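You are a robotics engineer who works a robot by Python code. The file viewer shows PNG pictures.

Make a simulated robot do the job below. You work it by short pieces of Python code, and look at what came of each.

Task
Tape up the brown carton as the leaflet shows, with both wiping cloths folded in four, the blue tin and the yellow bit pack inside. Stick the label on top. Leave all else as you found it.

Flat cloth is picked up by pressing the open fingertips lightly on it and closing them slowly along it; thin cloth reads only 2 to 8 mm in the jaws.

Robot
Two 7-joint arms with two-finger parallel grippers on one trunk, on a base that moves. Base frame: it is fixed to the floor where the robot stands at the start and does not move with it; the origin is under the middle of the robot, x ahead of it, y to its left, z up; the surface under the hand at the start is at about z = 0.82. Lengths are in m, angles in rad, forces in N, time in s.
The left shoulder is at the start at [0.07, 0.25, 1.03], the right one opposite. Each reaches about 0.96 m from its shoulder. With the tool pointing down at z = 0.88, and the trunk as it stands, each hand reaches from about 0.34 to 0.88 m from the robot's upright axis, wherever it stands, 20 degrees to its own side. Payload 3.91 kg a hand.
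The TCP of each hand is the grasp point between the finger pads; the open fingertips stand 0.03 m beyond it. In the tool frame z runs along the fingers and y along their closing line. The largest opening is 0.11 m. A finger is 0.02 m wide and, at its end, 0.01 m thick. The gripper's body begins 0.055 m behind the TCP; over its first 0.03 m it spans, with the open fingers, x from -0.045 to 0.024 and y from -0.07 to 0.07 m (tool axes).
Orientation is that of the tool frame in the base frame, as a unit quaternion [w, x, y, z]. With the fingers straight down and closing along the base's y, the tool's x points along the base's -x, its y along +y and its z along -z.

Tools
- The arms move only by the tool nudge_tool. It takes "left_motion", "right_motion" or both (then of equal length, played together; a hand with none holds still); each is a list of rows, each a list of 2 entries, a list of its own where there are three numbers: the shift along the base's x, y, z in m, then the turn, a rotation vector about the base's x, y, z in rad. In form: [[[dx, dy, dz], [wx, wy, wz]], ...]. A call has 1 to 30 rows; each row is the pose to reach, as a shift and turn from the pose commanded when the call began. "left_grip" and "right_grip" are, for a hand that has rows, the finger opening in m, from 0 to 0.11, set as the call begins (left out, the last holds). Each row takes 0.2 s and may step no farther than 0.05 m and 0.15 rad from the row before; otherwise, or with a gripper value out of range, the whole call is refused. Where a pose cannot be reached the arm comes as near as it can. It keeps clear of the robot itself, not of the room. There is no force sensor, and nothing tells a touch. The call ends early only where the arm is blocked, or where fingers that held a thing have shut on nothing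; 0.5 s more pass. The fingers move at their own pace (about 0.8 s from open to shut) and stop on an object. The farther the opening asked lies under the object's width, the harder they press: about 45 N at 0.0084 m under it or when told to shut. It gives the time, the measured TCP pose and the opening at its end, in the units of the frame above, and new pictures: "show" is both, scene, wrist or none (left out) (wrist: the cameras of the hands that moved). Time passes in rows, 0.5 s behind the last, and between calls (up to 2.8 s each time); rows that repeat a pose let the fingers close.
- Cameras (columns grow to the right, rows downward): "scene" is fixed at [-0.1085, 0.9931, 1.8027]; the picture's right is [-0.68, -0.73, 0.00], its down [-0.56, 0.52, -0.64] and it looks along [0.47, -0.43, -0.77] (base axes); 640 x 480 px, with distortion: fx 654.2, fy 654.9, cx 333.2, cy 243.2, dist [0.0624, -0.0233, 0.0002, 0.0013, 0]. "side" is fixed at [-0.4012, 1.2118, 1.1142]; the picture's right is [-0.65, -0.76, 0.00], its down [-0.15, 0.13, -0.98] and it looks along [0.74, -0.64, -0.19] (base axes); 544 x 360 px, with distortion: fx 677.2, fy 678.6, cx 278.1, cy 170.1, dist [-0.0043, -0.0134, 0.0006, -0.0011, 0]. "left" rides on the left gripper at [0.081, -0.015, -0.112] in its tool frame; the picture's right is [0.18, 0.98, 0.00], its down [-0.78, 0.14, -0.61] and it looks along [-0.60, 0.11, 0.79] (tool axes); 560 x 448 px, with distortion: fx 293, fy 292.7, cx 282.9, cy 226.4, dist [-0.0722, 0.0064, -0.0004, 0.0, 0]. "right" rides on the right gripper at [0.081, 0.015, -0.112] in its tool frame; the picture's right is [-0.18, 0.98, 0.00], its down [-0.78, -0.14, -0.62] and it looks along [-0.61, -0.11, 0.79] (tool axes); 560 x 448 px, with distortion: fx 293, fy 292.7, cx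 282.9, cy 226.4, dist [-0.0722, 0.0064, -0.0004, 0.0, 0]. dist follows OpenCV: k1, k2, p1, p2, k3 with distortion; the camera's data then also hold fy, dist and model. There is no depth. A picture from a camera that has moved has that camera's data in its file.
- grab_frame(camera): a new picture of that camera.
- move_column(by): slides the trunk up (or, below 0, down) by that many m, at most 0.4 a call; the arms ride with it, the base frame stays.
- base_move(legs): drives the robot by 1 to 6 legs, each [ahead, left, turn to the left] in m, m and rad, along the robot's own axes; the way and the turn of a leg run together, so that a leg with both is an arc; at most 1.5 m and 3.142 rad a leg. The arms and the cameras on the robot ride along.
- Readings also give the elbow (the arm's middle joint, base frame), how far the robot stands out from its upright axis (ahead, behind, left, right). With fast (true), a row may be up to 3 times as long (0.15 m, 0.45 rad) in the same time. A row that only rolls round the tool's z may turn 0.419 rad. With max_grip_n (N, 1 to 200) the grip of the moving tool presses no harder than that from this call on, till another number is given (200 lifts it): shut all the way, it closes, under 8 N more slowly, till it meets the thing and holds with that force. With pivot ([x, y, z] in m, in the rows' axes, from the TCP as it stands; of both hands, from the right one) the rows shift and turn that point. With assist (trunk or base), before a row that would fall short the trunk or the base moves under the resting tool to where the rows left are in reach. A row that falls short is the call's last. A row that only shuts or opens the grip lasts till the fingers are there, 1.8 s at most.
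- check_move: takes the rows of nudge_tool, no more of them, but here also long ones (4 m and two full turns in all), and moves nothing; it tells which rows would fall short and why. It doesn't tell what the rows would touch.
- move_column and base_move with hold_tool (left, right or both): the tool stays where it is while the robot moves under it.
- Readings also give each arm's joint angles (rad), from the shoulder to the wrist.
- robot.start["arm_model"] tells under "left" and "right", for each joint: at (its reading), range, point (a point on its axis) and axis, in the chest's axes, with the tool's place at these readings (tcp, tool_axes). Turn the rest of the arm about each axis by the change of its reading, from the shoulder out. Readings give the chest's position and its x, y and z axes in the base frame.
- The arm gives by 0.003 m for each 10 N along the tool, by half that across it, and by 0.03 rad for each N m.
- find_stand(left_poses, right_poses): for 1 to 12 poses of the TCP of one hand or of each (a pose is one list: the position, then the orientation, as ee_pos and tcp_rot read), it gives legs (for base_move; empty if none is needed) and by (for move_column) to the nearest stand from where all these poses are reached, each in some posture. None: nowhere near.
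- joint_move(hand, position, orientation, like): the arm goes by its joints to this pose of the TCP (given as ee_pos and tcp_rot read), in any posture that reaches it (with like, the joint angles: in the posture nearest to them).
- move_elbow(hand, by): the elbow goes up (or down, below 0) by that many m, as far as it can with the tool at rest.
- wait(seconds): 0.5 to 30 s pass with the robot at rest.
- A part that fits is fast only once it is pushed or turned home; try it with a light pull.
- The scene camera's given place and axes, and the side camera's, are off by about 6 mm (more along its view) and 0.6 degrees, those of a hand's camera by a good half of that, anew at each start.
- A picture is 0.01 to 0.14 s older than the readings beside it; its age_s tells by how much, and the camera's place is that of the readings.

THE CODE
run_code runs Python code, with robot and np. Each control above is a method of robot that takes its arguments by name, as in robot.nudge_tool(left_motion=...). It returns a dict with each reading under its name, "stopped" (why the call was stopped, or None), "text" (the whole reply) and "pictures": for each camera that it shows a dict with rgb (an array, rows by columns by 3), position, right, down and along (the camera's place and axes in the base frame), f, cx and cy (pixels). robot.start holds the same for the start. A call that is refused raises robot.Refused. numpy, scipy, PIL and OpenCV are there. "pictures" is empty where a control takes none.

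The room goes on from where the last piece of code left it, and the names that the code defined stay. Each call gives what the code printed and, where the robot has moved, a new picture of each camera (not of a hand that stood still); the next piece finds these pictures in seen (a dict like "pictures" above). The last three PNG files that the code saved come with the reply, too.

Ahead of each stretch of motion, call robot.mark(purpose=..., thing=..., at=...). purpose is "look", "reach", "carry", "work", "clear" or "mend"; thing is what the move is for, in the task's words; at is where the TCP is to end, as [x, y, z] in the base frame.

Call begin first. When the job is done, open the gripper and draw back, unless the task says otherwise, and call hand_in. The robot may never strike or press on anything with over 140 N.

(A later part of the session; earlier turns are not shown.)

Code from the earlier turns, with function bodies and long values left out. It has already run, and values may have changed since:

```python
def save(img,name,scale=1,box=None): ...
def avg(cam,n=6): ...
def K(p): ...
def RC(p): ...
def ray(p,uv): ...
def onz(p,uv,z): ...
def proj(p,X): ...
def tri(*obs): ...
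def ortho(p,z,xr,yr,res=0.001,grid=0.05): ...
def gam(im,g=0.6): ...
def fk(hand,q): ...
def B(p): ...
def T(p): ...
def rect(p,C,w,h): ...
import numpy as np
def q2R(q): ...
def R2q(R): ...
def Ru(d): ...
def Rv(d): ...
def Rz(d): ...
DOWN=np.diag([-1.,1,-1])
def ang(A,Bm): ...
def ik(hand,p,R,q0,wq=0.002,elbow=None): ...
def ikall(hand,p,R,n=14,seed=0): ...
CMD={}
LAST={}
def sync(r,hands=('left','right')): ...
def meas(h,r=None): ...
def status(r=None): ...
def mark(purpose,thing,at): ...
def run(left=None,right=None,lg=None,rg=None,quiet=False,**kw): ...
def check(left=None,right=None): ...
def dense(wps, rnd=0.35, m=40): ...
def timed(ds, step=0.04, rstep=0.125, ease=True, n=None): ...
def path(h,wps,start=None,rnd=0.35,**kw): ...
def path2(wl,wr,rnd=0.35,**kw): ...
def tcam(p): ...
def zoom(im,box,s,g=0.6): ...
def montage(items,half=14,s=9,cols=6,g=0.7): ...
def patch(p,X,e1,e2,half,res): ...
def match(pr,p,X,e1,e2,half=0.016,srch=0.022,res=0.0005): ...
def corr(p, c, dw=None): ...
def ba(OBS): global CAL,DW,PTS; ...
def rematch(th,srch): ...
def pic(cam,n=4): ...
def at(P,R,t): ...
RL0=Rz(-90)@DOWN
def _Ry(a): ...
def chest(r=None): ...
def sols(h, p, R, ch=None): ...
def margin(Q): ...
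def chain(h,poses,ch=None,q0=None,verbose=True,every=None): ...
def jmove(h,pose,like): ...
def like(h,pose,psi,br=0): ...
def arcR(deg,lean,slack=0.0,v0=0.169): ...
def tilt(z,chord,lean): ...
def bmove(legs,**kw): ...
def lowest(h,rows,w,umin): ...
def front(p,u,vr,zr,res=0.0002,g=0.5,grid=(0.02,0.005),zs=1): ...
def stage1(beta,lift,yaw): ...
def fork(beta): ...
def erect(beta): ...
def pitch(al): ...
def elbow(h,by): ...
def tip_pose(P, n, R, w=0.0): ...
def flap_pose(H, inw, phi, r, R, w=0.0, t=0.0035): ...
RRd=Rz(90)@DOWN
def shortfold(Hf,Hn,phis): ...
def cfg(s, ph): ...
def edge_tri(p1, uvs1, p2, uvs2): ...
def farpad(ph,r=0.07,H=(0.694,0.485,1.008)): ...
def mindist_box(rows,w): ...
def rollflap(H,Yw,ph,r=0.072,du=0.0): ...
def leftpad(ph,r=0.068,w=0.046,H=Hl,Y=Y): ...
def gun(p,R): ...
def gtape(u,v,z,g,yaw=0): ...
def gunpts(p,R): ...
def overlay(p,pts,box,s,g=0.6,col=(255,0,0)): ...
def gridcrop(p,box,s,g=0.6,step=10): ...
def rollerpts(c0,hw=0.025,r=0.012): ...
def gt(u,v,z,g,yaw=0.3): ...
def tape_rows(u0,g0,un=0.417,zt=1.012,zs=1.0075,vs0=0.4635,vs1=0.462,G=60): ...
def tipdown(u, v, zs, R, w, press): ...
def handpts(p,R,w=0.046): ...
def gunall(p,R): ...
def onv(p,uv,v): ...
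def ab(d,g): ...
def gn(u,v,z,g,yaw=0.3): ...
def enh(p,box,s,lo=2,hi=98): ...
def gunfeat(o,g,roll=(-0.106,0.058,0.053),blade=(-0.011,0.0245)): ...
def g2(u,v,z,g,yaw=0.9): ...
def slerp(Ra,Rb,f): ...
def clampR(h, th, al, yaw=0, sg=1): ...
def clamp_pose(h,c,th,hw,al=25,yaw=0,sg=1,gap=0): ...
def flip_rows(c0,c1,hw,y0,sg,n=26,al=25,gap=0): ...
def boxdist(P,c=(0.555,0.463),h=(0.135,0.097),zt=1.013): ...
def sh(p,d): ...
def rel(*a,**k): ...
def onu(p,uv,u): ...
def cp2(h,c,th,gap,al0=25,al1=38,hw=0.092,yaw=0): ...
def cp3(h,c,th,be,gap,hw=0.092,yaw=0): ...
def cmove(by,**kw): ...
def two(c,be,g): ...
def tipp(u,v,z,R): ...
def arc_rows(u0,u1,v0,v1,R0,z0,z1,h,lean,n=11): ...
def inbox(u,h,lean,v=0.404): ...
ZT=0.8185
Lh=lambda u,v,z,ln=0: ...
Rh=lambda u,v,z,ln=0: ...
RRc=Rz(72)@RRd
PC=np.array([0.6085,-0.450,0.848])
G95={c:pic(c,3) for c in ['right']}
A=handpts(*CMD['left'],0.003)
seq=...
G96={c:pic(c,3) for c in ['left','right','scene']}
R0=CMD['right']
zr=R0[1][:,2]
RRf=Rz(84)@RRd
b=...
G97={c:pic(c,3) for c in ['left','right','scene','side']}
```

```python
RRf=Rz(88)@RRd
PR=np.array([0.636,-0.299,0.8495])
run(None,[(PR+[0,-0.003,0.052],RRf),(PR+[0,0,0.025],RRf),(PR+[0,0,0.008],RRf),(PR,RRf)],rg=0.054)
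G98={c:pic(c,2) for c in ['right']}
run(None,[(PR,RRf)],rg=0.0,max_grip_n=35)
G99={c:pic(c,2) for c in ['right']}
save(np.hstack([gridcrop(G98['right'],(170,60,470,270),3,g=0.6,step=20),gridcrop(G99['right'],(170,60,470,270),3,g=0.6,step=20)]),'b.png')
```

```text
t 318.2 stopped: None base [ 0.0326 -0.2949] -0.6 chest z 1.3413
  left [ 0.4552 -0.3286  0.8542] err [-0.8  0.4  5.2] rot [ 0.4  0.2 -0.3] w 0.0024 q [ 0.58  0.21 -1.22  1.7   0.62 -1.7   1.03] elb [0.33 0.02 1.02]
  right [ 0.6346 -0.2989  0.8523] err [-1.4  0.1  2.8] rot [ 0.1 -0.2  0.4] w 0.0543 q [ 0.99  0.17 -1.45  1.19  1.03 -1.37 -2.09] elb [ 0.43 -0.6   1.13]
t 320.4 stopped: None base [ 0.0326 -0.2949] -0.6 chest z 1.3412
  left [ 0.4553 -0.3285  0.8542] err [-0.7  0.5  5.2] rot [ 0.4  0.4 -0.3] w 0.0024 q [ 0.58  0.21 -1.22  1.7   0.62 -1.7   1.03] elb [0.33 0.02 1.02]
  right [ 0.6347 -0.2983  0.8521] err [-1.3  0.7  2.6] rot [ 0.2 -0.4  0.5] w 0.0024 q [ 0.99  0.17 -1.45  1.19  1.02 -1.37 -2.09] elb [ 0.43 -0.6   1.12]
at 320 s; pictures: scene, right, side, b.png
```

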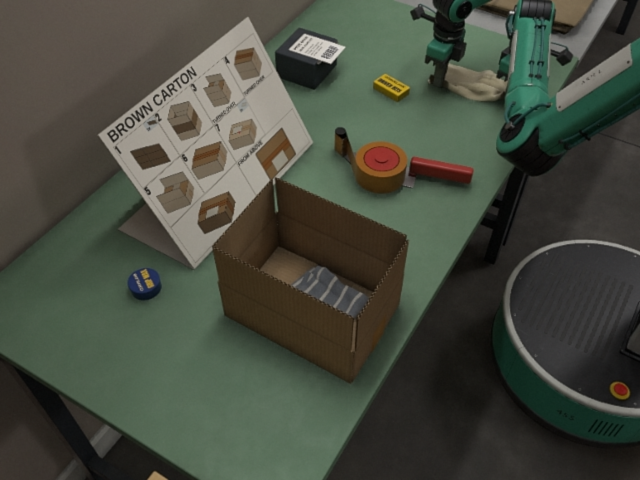

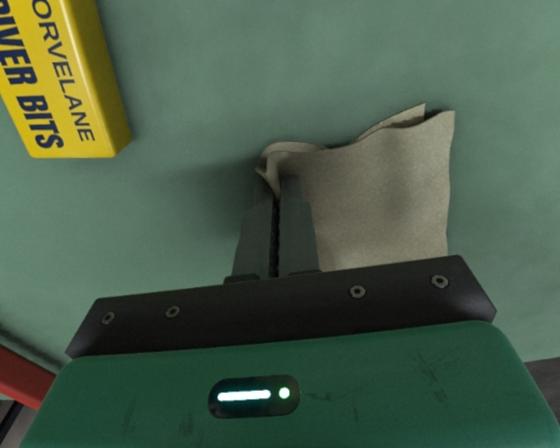

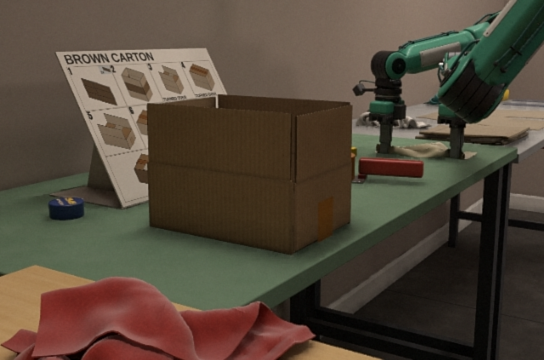

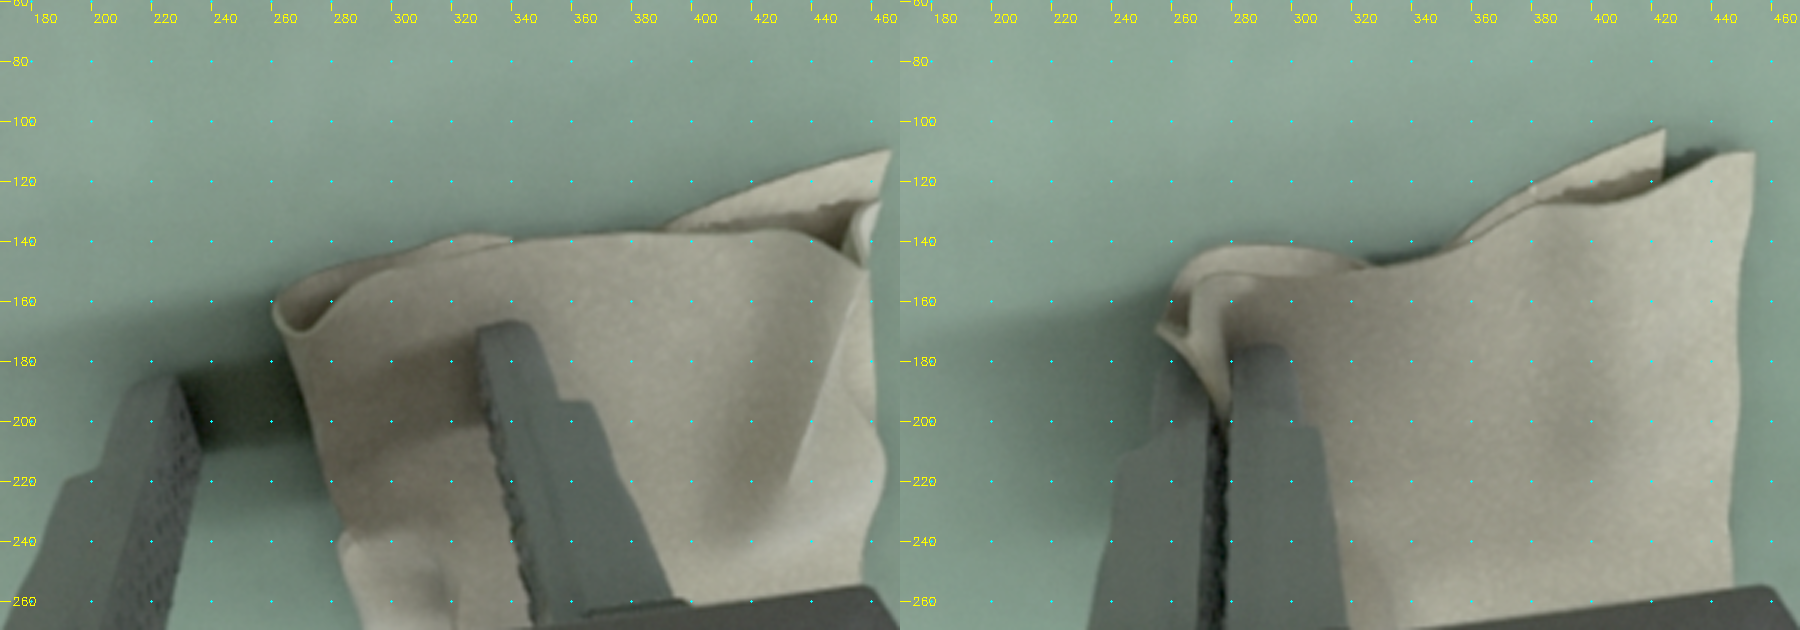

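```python
L0=CMD['left'];R0=CMD['right']
c0=(L0[0]+R0[0])/2;dv=R0[0]-L0[0];an0=np.degrees(np.arctan2(dv[1],dv[0]));D0=np.linalg.norm(dv[:2]);print(c0,an0,D0)
N=14;a=[];b=[]
for i in range(1,N+1):
    fz=min(1,[0.04,0.18,0.38,0.58,0.76,0.9,0.97,1][min(i-1,7)]);fr=np.clip((i-2)/(N-2),0,1)
    an=an0+(-90-an0)*fr;D=D0+(0.199-D0)*min(1,i/6)
    c=np.array([c0[0]+(0.625-c0[0])*fr,c0[1]+(-0.40-c0[1])*fr,0.851+0.16*fz])
    e=np.array([np.cos(np.radians(an)),np.sin(np.radians(an)),0])
    fy=min(1,i/8)
    yl=(an+0)*fy+(-12+(an-an0))*(1-fy);yr=an*fy+(-2+(an-an0))*(1-fy)
    a.append((c-e*D/2,Rz(yl)@DOWN));b.append((c+e*D/2,Rz(90+yr)@RRd))
print(check(a,b)['text'])
from scipy.spatial.transform import Rotation as Rot_
print([round(np.linalg.norm(Rot_.from_matrix(b[i+1][1]@b[i][1].T).as_rotvec()),3) for i in range(N-1)])
print([round(np.linalg.norm(Rot_.from_matrix(a[i+1][1]@a[i][1].T).as_rotvec()),3) for i in range(N-1)])
print([round(float(np.min(np.linalg.norm(handpts(x[0],x[1],0.003)[:,None]-handpts(y[0],y[1],0.003)[None],axis=2))),3) for x,y in zip(a,b)])
```

```text
[ 0.546  -0.314   0.8493] 9.462322208025627 0.1824828759089466
every row is in reach
every row is in reach
[np.float64(0.025), np.float64(0.12), np.float64(0.12), np.float64(0.12), np.float64(0.12), np.float64(0.12), np.float64(0.12), np.float64(0.145), np.float64(0.145), np.float64(0.145), np.float64(0.145), np.float64(0.145), np.float64(0.145)]
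[np.float64(0.047), np.float64(0.098), np.float64(0.098), np.float64(0.098), np.float64(0.098), np.float64(0.098), np.float64(0.098), np.float64(0.145), np.float64(0.145), np.float64(0.145), np.float64(0.145), np.float64(0.145), np.float64(0.145)]
[0.083, 0.088, 0.091, 0.094, 0.096, 0.1, 0.1, 0.101, 0.101, 0.101, 0.101, 0.101, 0.101, 0.101]
at 320 s; pictures: scene, side
```

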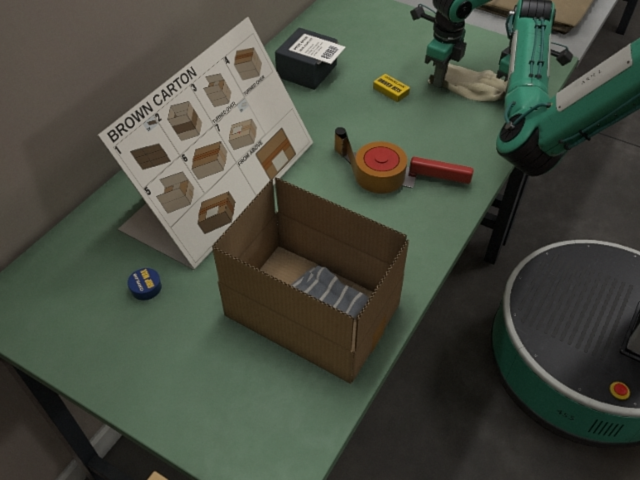

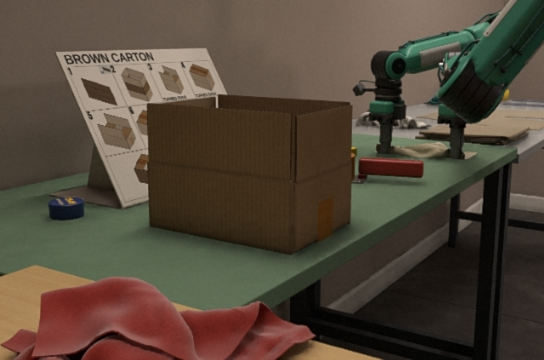

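```python
mark('mend','beige wiping cloth',a[-1][0])
run(a,b)
for i in range(4): robot.grab_frame(camera='side')
G100={c:pic(c,2) for c in ['scene','side','left','right']}
save(np.hstack([gridcrop(G100['left'],(230,50,370,200),5),gridcrop(G100['right'],(200,50,340,200),5)]),'a.png')
save(gridcrop(G100['side'],(365,70,445,150),10),'b.png')
```

```text
t 323.7 stopped: None base [ 0.0326 -0.2949] -0.6 chest z 1.342
  left [ 0.6238 -0.3006  1.0116] err [-1.2 -0.1  0.6] rot [ 0.2 -0.7 -0. ] w 0.0024 q [ 1.18  0.27 -1.4   1.5   1.18 -1.61 -0.37] elb [0.47 0.04 1.2 ]
  right [ 0.6238 -0.5002  1.0105] err [-1.2 -0.7 -0.5] rot [-0.2  0.   0.2] w 0.0024 q [ 0.98  0.64 -1.1   1.69  1.11 -1.7  -0.68] elb [ 0.37 -0.77  1.16]
at 325 s; pictures: scene, right, left, side, a.png, b.png
```

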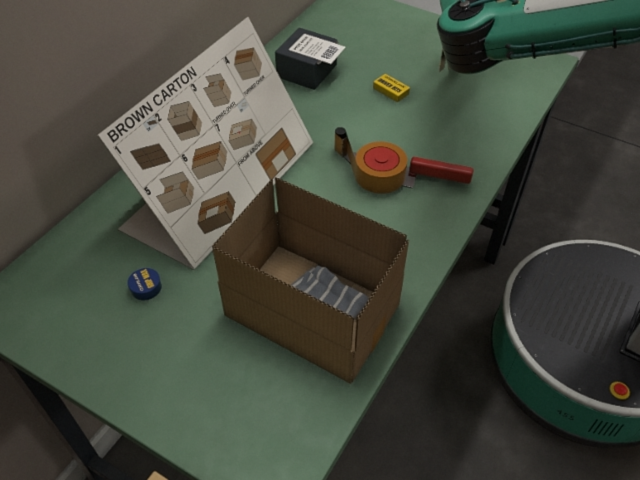

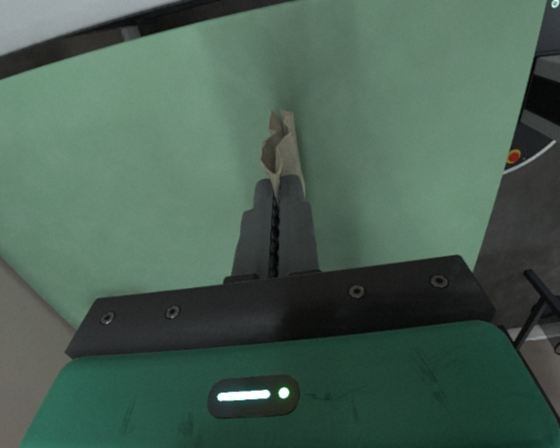

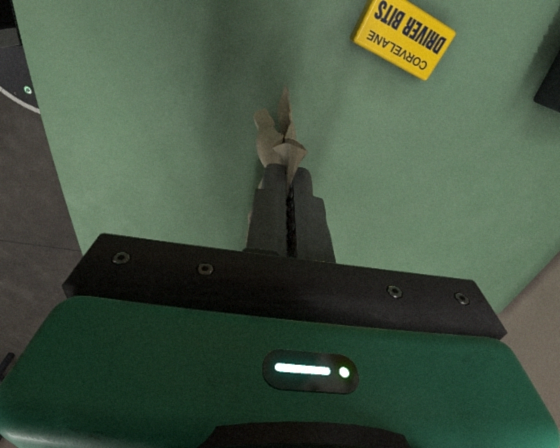

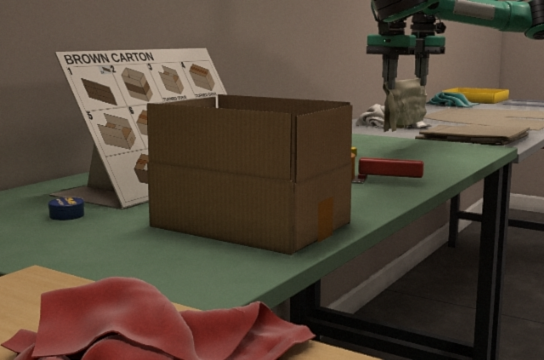

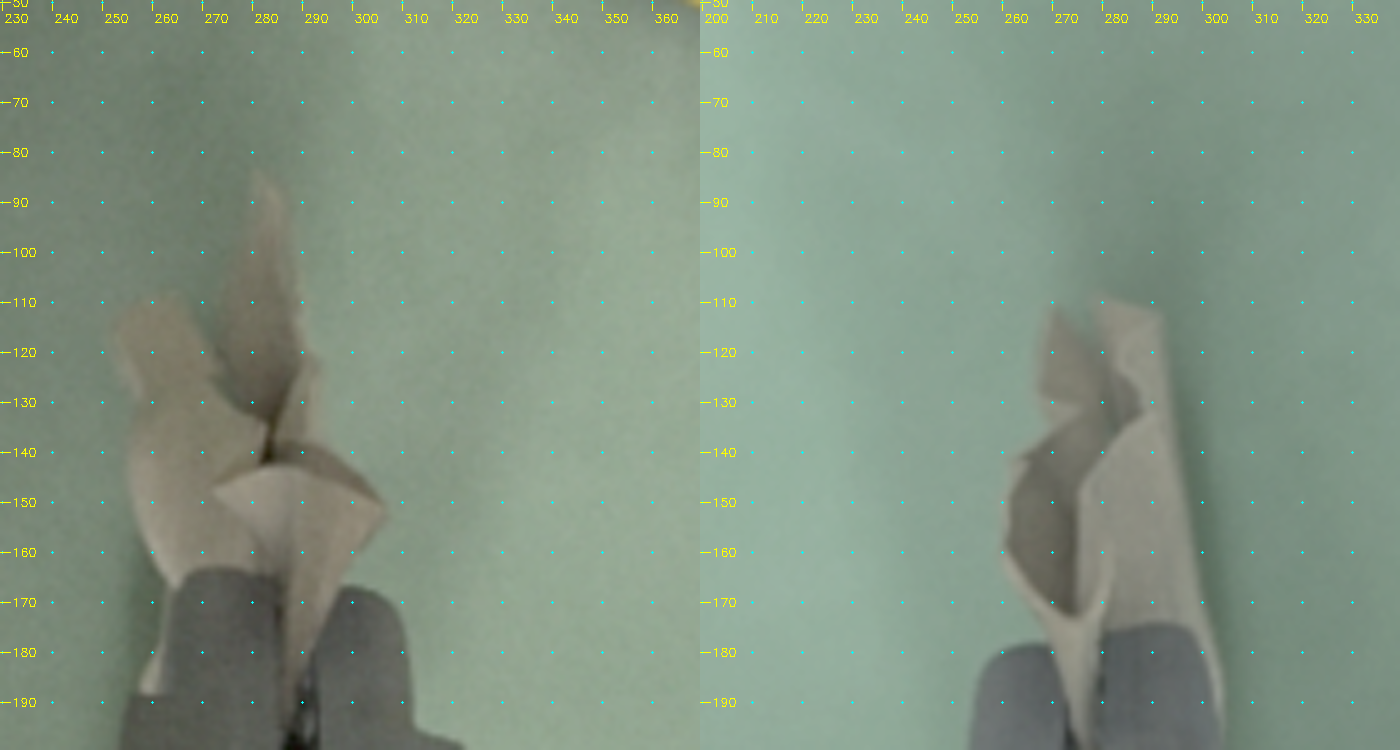

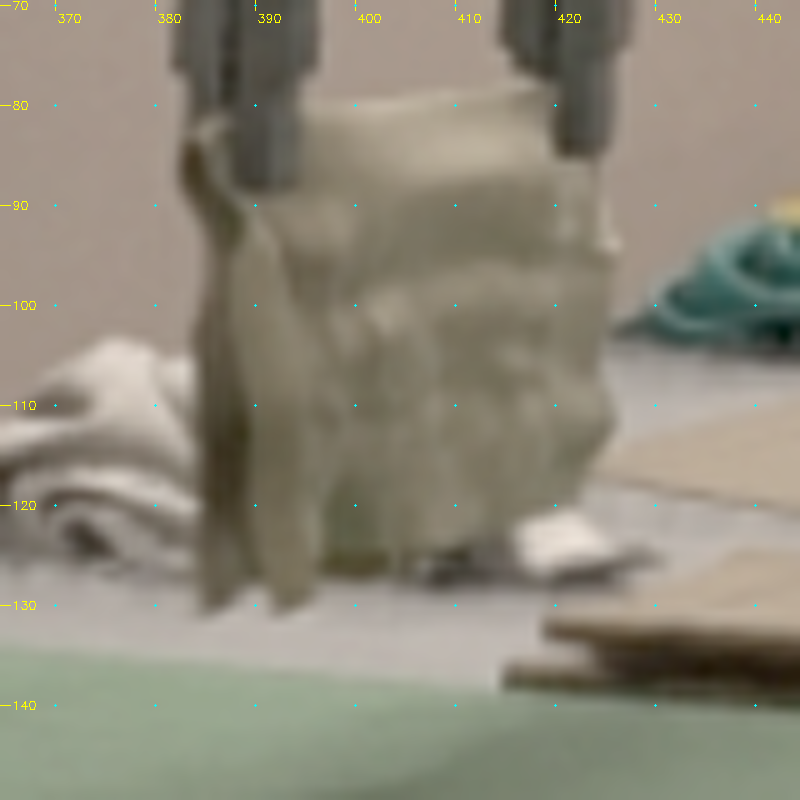

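```python
L0=CMD['left'];R0=CMD['right']
run([sh(L0,(0,0.003,0)),sh(L0,(0,0.005,0))],[sh(R0,(0,-0.003,0)),sh(R0,(0,-0.005,0))])
for i in range(4): robot.grab_frame(camera='side')
G101={c:pic(c,3) for c in ['scene','side','left','right']}
save(np.hstack([gridcrop(G101['left'],(230,50,370,200),5),gridcrop(G101['right'],(200,50,340,200),5)]),'a.png')
save(gridcrop(G101['side'],(365,70,445,150),10),'b.png')
```

```text
t 325.6 stopped: None base [ 0.0326 -0.2949] -0.6 chest z 1.342
  left [ 0.6231 -0.2974  1.0122] err [-1.9 -1.9  1.2] rot [-0.  -0.6 -0.2] w 0.0024 q [ 1.18  0.28 -1.39  1.52  1.18 -1.61 -0.37] elb [0.46 0.04 1.2 ]
  right [ 0.6235 -0.503   1.0108] err [-1.5  1.5 -0.2] rot [ 0.2 -0.   0.4] w 0.0024 q [ 0.98  0.65 -1.1   1.69  1.12 -1.7  -0.69] elb [ 0.37 -0.78  1.16]
at 326 s; pictures: scene, right, side, a.png, b.png
```

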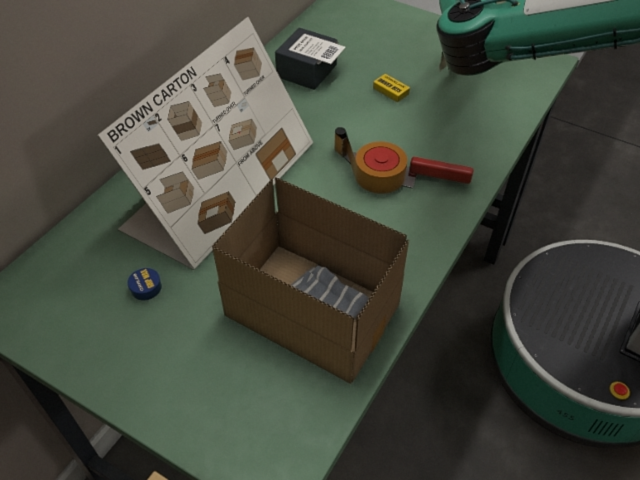

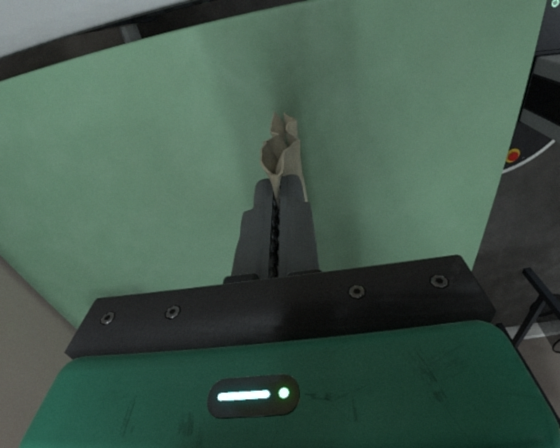

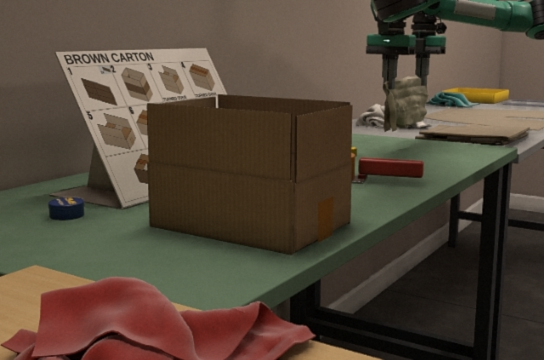

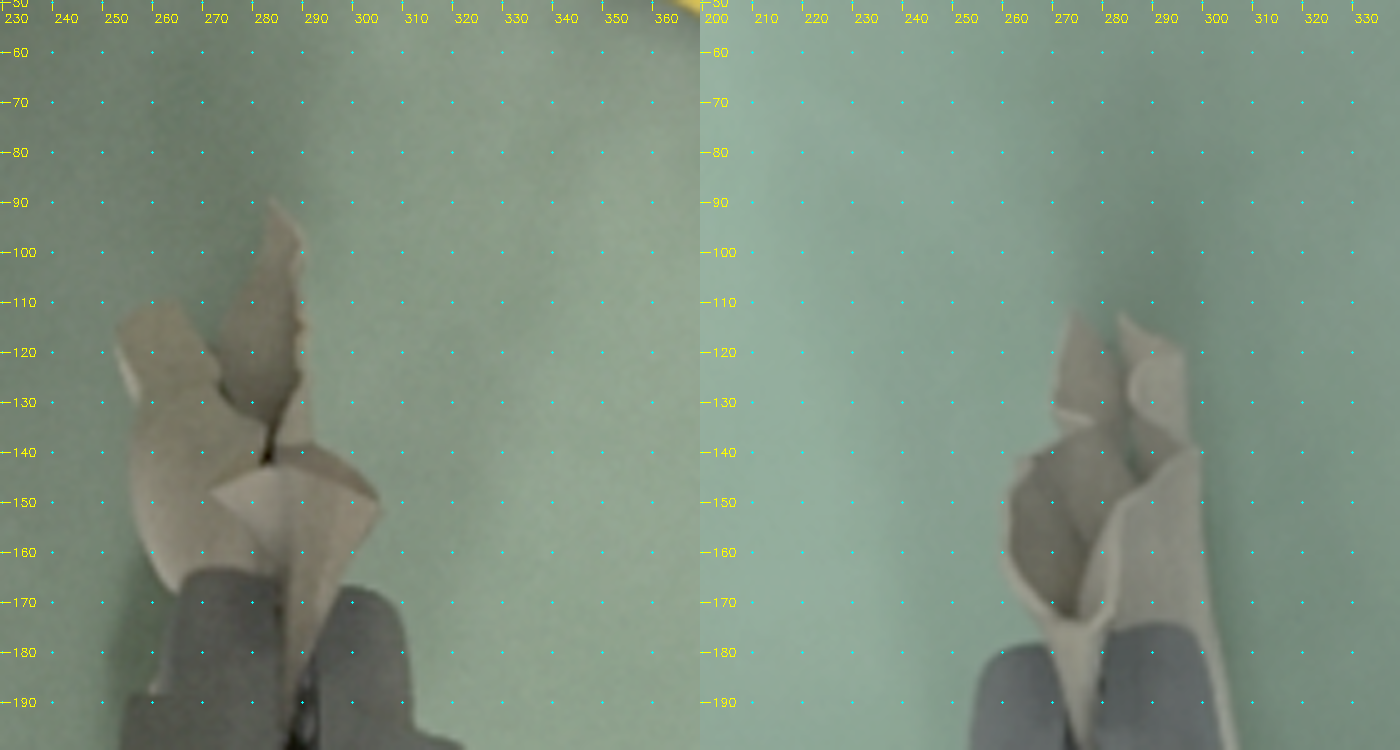

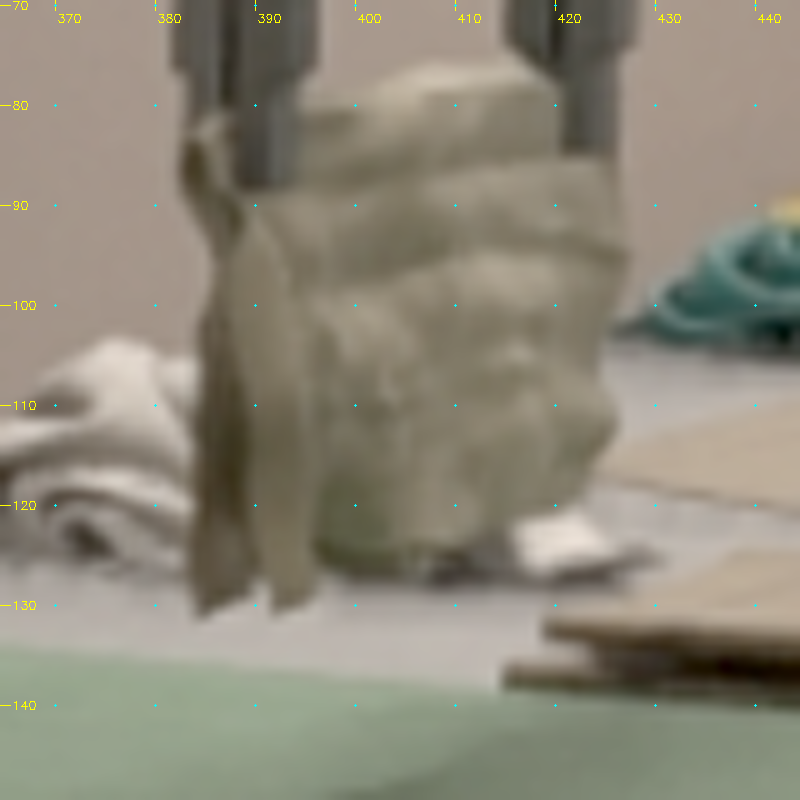

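```python
seq=[(0.004,0.140,0),(0.000,0.120,3),(-0.016,0.106,7),(-0.040,0.092,11),(-0.068,0.073,16),(-0.096,0.051,20),(-0.120,0.031,23),(-0.137,0.016,25)]
wl=[tipp(0.625+du,-0.298,ZT+h+0.002,Rv(-ln)@RL0) for du,h,ln in seq]
wr=[tipp(0.625+du,-0.502,ZT+h+0.002,Rv(-ln)@RRd) for du,h,ln in seq]
mark('mend','beige wiping cloth',wl[-1][0])
run(wl,wr)
L0=CMD['left'];R0=CMD['right']
wl=[sh(L0,(-0.002,0,0.002)),sh(L0,(-0.012,0,0.012)),(L0[0]+np.array([-0.018,0,0.045]),Rv(-20)@RL0),(L0[0]+np.array([-0.005,-0.008,0.08]),Rv(-13)@Rz(3)@RL0),(L0[0]+np.array([0.015,-0.025,0.10]),Rv(-7)@Rz(8)@RL0)]
wr=[sh(R0,(-0.002,0,0.002)),sh(R0,(-0.012,0,0.012)),(R0[0]+np.array([-0.018,0,0.045]),Rv(-20)@RRd),(R0[0]+np.array([0.0,-0.008,0.085]),Rv(-12)@RRd),(R0[0]+np.array([0.03,-0.028,0.11]),Rv(-5)@RRd)]
mark('clear','beige wiping cloth',wl[-1][0])
run([wl[0]]+wl,[wr[0]]+wr,lg=0.03,rg=0.03)
G102={c:pic(c) for c in ['scene','side','left','right']}
save(np.hstack([gam(G102['left']['rgb'],0.7),gam(G102['right']['rgb'],0.7)]),'b.png',1.4)
save(gridcrop(G102['side'],(365,105,505,175),9),'c.png')
save(np.hstack([gam(ortho(G102[c],0.822,(0.40,0.66),(-0.58,-0.24),0.0005),0.7) for c in ['left','right']]),'a.png')
```

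```text
t 328.0 stopped: None base [ 0.0326 -0.2949] -0.6 chest z 1.3418
  left [ 0.4731 -0.2982  0.865 ] err [-2.2 -0.2  1.3] rot [ 0.2 -0.2 -0.2] w 0.0024 q [ 0.9   0.35 -1.72  1.88  0.4  -1.48  0.12] elb [0.4  0.07 1.1 ]
  right [ 0.4736 -0.5014  0.8639] err [-1.7  0.6  0.2] rot [-0.1 -0.1  0. ] w 0.0024 q [ 0.52  0.84 -1.28  2.08  0.31 -1.29 -0.3 ] elb [ 0.24 -0.83  1.1 ]
t 330.4 stopped: None base [ 0.0326 -0.2949] -0.6 chest z 1.3415
  left [ 0.49   -0.3229  0.9638] err [-0.4  0.1  0.1] rot [ 0.5 -0.3 -0.2] w 0.0303 q [ 1.    0.29 -1.47  1.87  0.9  -1.66  0.09] elb [0.43 0.05 1.13]
  right [ 0.5032 -0.5312  0.9743] err [-2.1 -1.2  0.6] rot [ 0.2 -0.2  0.2] w 0.0303 q [ 0.78  0.88 -1.13  2.08  0.97 -1.57 -0.51] elb [ 0.29 -0.85  1.16]
at 330 s; pictures: scene, right, left, side, b.png, c.png, a.png
```

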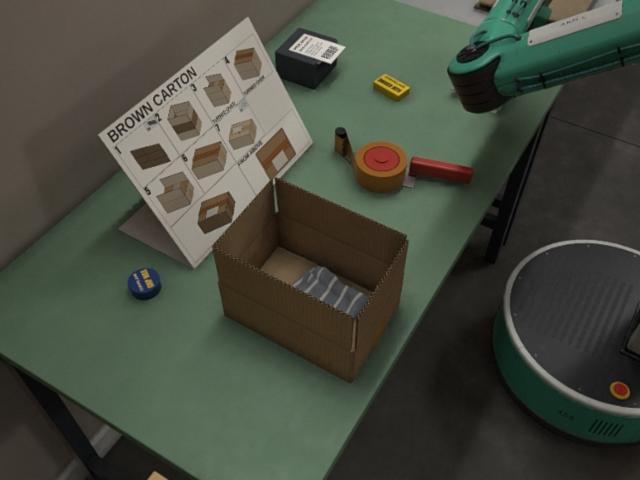

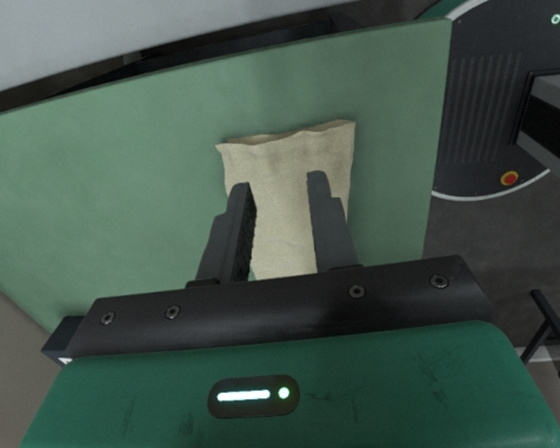

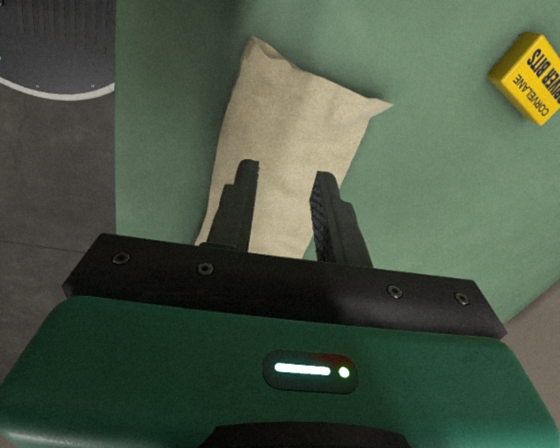

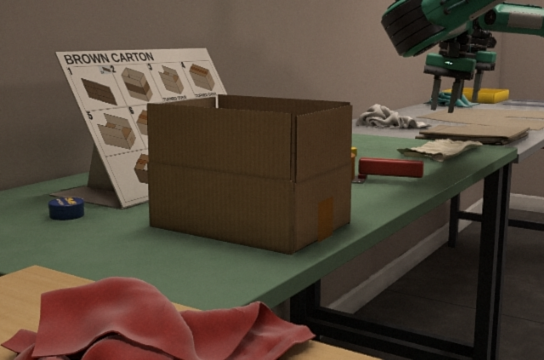

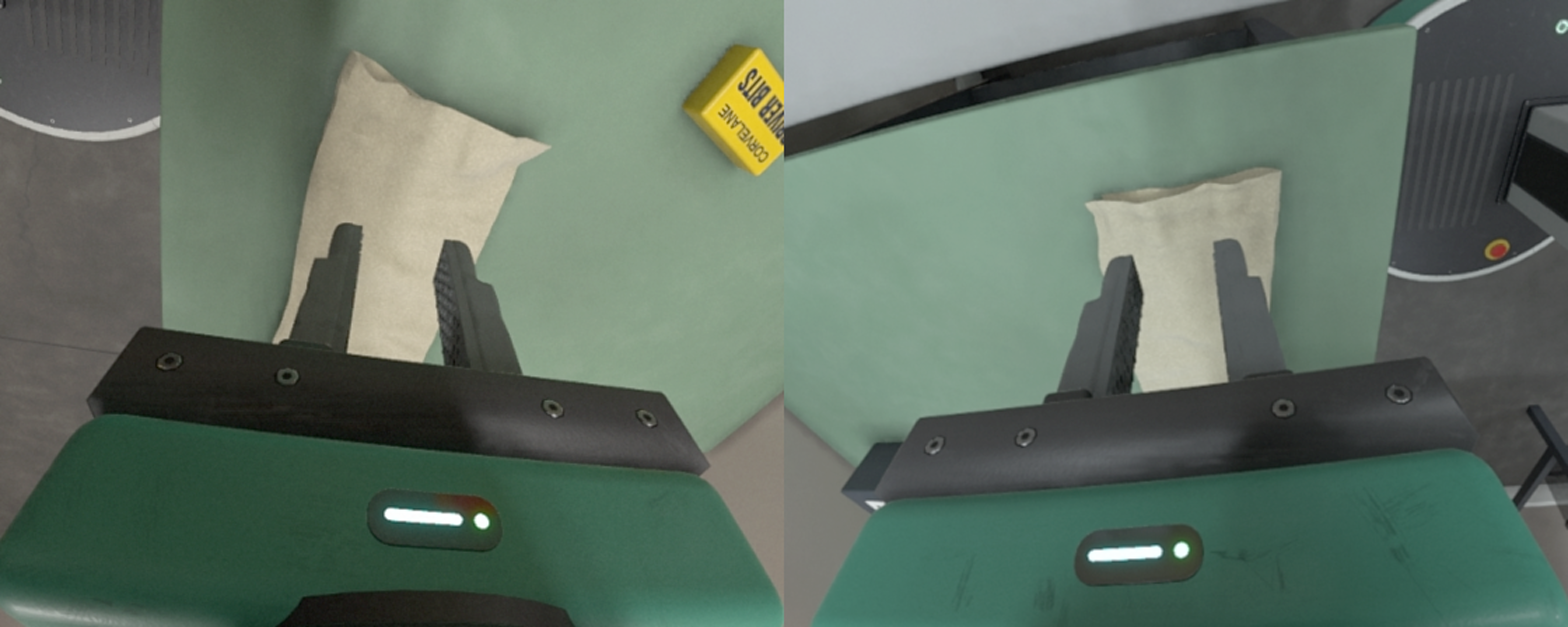

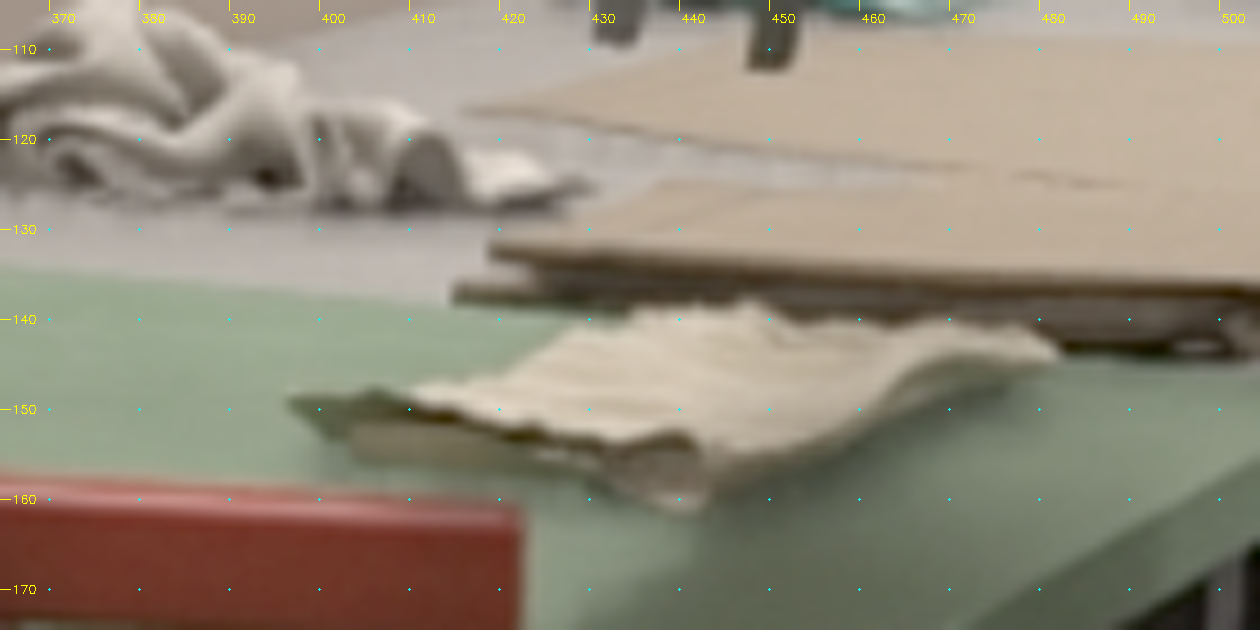

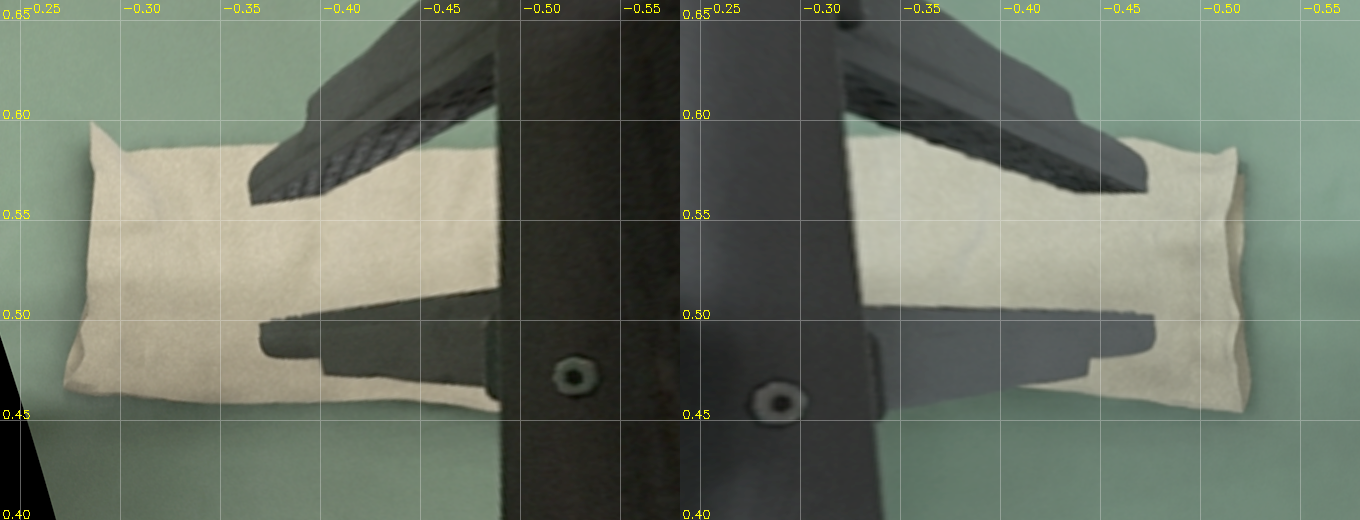

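```python
RP=Ru(-0.6)@DOWN
wl=[(np.array([0.513,-0.375,0.935]),Rz(60)@RL0),(np.array([0.524,-0.401,0.885]),RP),(np.array([0.524,-0.401,0.872]),RP)]
wr=[(np.array([0.58,-0.575,0.995]),Rz(-15)@RRd),(np.array([0.67,-0.56,1.0]),Rz(-40)@RRd),(np.array([0.715,-0.52,1.0]),Rz(-55)@RRd)]
a,b=path2(wl,wr)
print(len(a));print(check(a,b)['text'])
print([round(float(np.min(np.linalg.norm(handpts(x[0],x[1],0.075)[:,None]-handpts(y[0],y[1],0.07)[None],axis=2))),3) for x,y in zip(a,b)])
mark('reach','beige wiping cloth',a[-1][0])
run(a,b,lg=0.075,rg=0.07)
G103={c:pic(c,3) for c in ['side','left']}
save(gam(ortho(G103['left'],0.824,(0.40,0.66),(-0.58,-0.24),0.0004),0.7),'a.png')
```

```text
13
every row is in reach
every row is in reach
[0.107, 0.104, 0.106, 0.108, 0.102, 0.098, 0.097, 0.099, 0.095, 0.09, 0.087, 0.091, 0.101]
t 334.0 stopped: None base [ 0.0326 -0.2949] -0.6 chest z 1.3412
  left [ 0.5233 -0.4013  0.8723] err [-0.7 -0.3  0.3] rot [ 0.6  0.6 -0.3] w 0.0747 q [ 0.75  0.03 -1.25  1.4   0.72 -1.65  1.21] elb [ 0.38 -0.06  1.05]
  right [ 0.7137 -0.5218  0.9996] err [-1.3 -1.8 -0.4] rot [-0.2  0.1  0.3] w 0.0702 q [ 1.    0.5  -0.99  1.33  1.01 -1.7   0.02] elb [ 0.4  -0.73  1.16]
at 334 s; pictures: scene, right, left, side, a.png
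```

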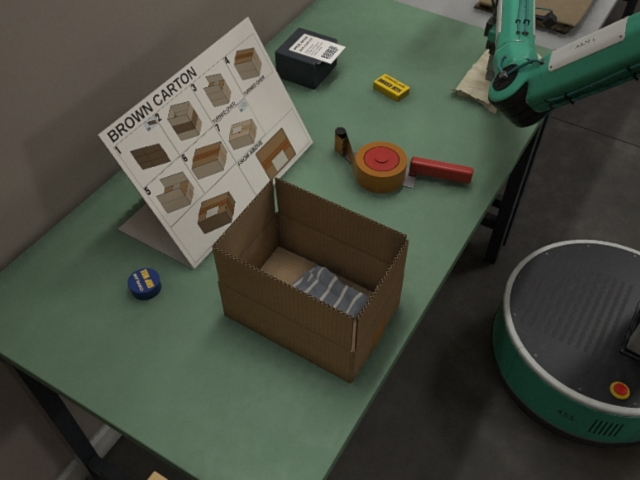

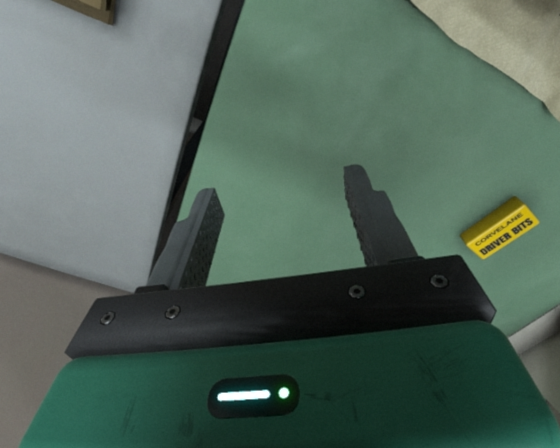

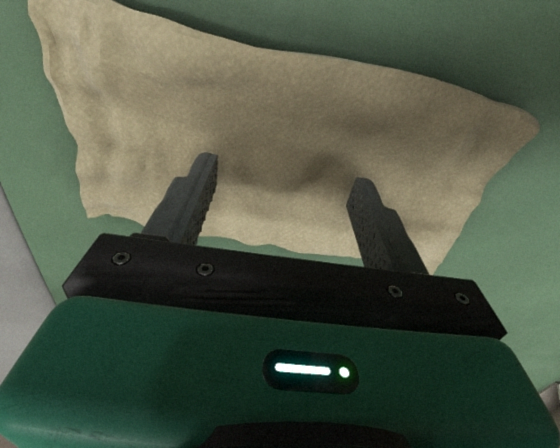

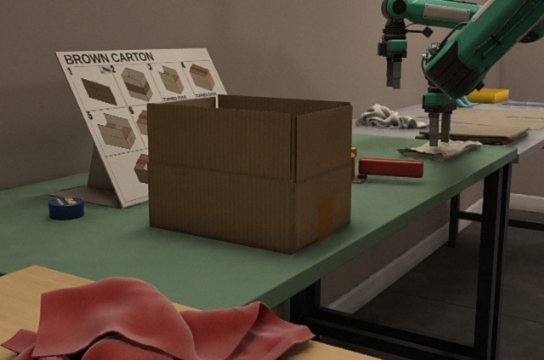

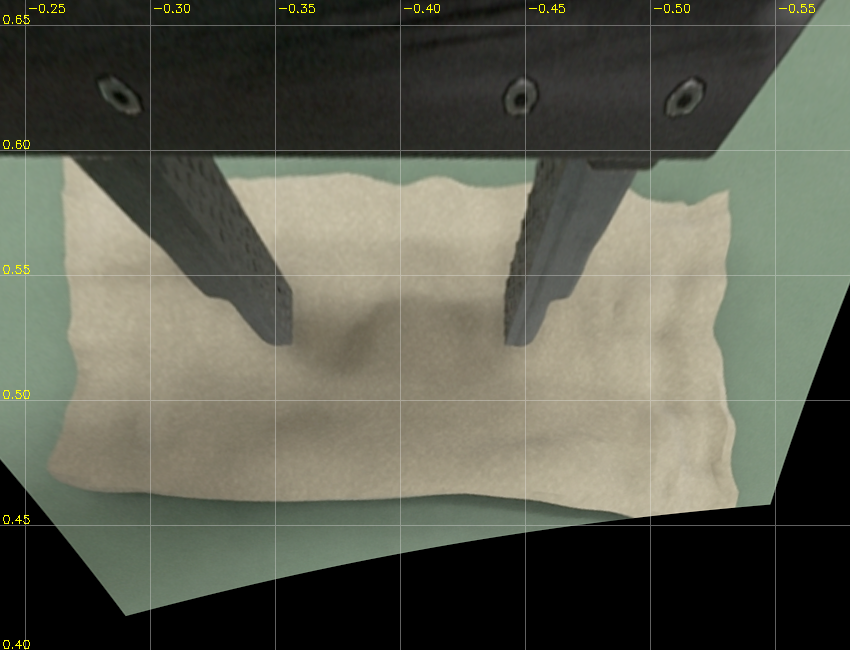

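```python
P=np.array([0.524,-0.400,0.8475])
run([(P+[0,0,0.009],RP),(P,RP)],None)
mark('work','beige wiping cloth',P+[0,0,0.17])
run([(P,RP)],None,lg=0.0,max_grip_n=45)
G104={c:pic(c,3) for c in ['side','left']}
save(gam(G104['left']['rgb'],0.7)[:300],'a.png',2)
save(gridcrop(G104['side'],(385,105,505,175),9),'c.png')
```

```text
t 334.9 stopped: None base [ 0.0326 -0.2949] -0.6 chest z 1.3416
  left [ 0.5236 -0.4002  0.853 ] err [-0.4 -0.2  5.5] rot [ 0.3  0.3 -0.3] w 0.0747 q [ 0.73  0.02 -1.25  1.37  0.7  -1.6   1.19] elb [ 0.37 -0.06  1.05]
  right [ 0.7131 -0.5207  1.    ] err [-1.9 -0.7 -0. ] rot [-0.2  0.1  0.3] w 0.0702 q [ 1.    0.49 -0.99  1.33  1.01 -1.7   0.02] elb [ 0.4  -0.72  1.16]
t 337.2 stopped: None base [ 0.0326 -0.2949] -0.6 chest z 1.3414
  left [ 0.5238 -0.4006  0.8529] err [-0.2 -0.6  5.4] rot [ 0.1  0.1 -0.6] w 0.0036 q [ 0.73  0.03 -1.25  1.37  0.7  -1.6   1.19] elb [ 0.37 -0.06  1.05]
  right [ 0.7134 -0.5213  0.9999] err [-1.6 -1.3 -0.1] rot [-0.2  0.1  0.3] w 0.0702 q [ 1.    0.49 -0.99  1.33  1.01 -1.7   0.02] elb [ 0.4  -0.72  1.16]
at 337 s; pictures: scene, left, side, a.png, c.png
```

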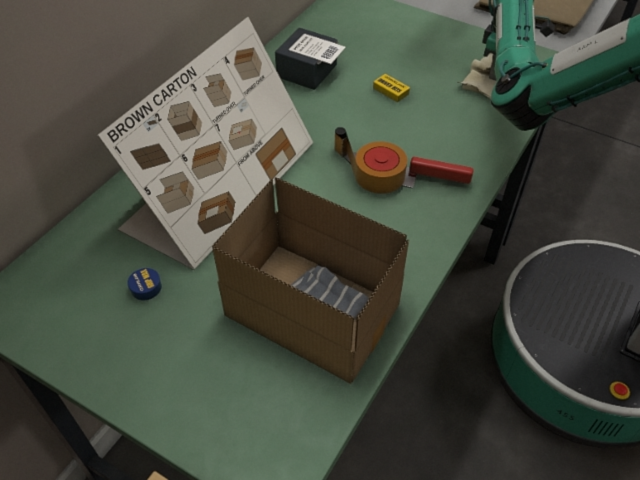

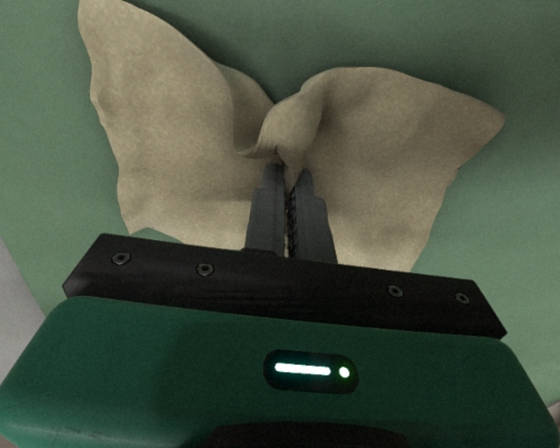

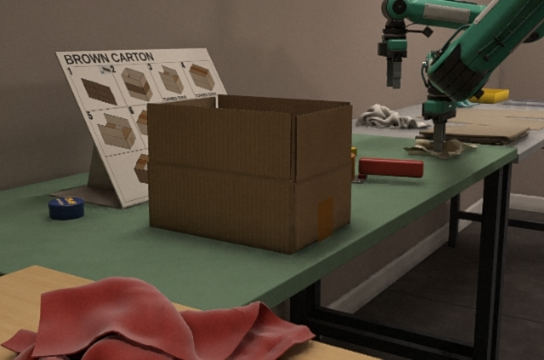

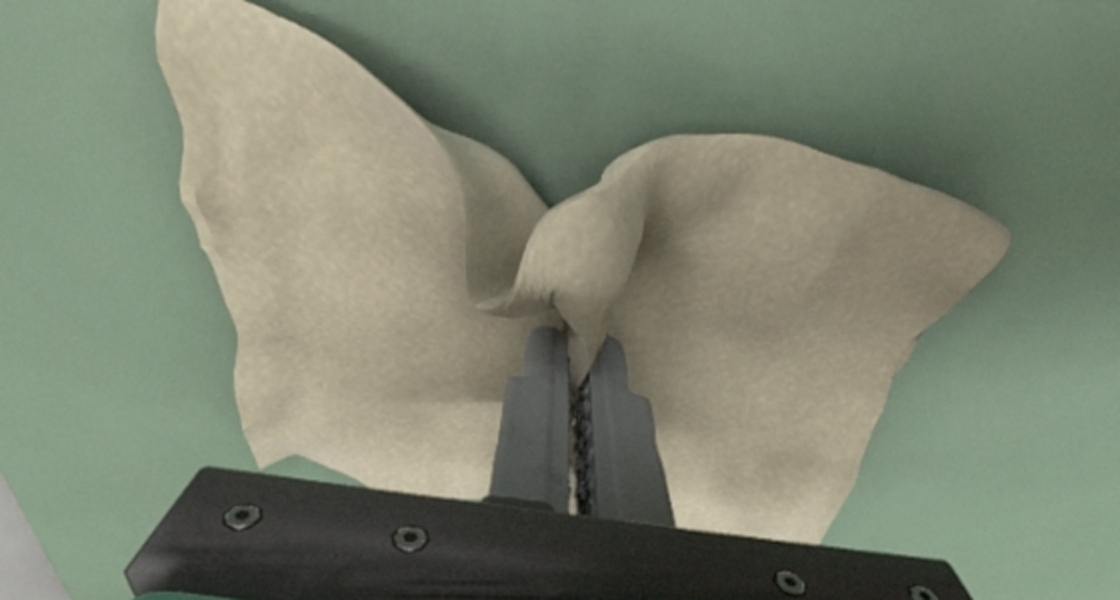

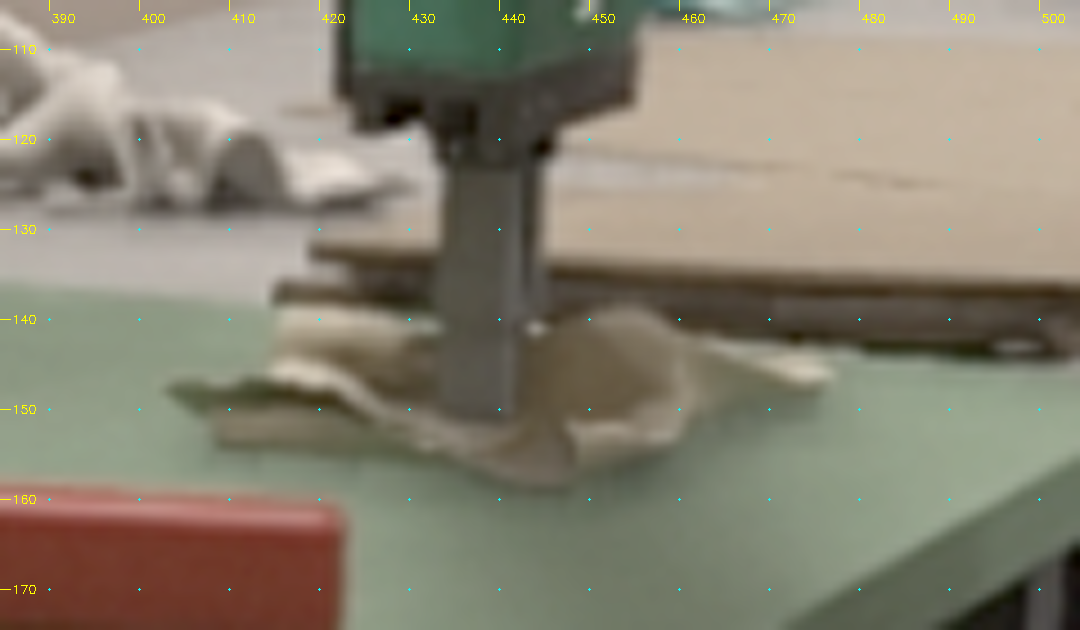

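```python
r=run([(P+[0,0,z],RP) for z in [0.008,0.02,0.04,0.06]],None)
w=LAST['r']['left opening'] if 'left opening' in LAST['r'] else None
print([k for k in LAST['r'].keys()])
G105={c:pic(c,2) for c in ['side','left']}
save(gam(G105['left']['rgb'],0.7)[:300],'a.png',2)
save(gridcrop(G105['side'],(385,105,505,175),9),'c.png')
```

```text
t 338.8 stopped: None base [ 0.0326 -0.2949] -0.6 chest z 1.3411
  left [ 0.5228 -0.4001  0.9078] err [-1.2 -0.1  0.3] rot [ 0.4  0.3 -0.6] w 0.0036 q [ 0.77  0.03 -1.21  1.48  0.73 -1.72  1.22] elb [ 0.38 -0.06  1.06]
  right [ 0.7137 -0.5213  0.9997] err [-1.3 -1.3 -0.3] rot [-0.2  0.1  0.3] w 0.0702 q [ 1.    0.49 -0.99  1.33  1.01 -1.7   0.02] elb [ 0.4  -0.73  1.16]
['stopped', 'text', 'clock', 'left_ee_pos', 'left_tcp_rot', 'left_gripper_width', 'left_joint angles', 'left_elbow', 'right_ee_pos', 'right_tcp_rot', 'right_gripper_width', 'right_joint angles', 'right_elbow', "left joints allow a turn about the tool's z of", 'trunk travel left (down, up)', 'robot x, y, heading', 'stands out', 'chest position', 'chest axes', 'pictures']
at 339 s; pictures: scene, left, side, a.png, c.png
```

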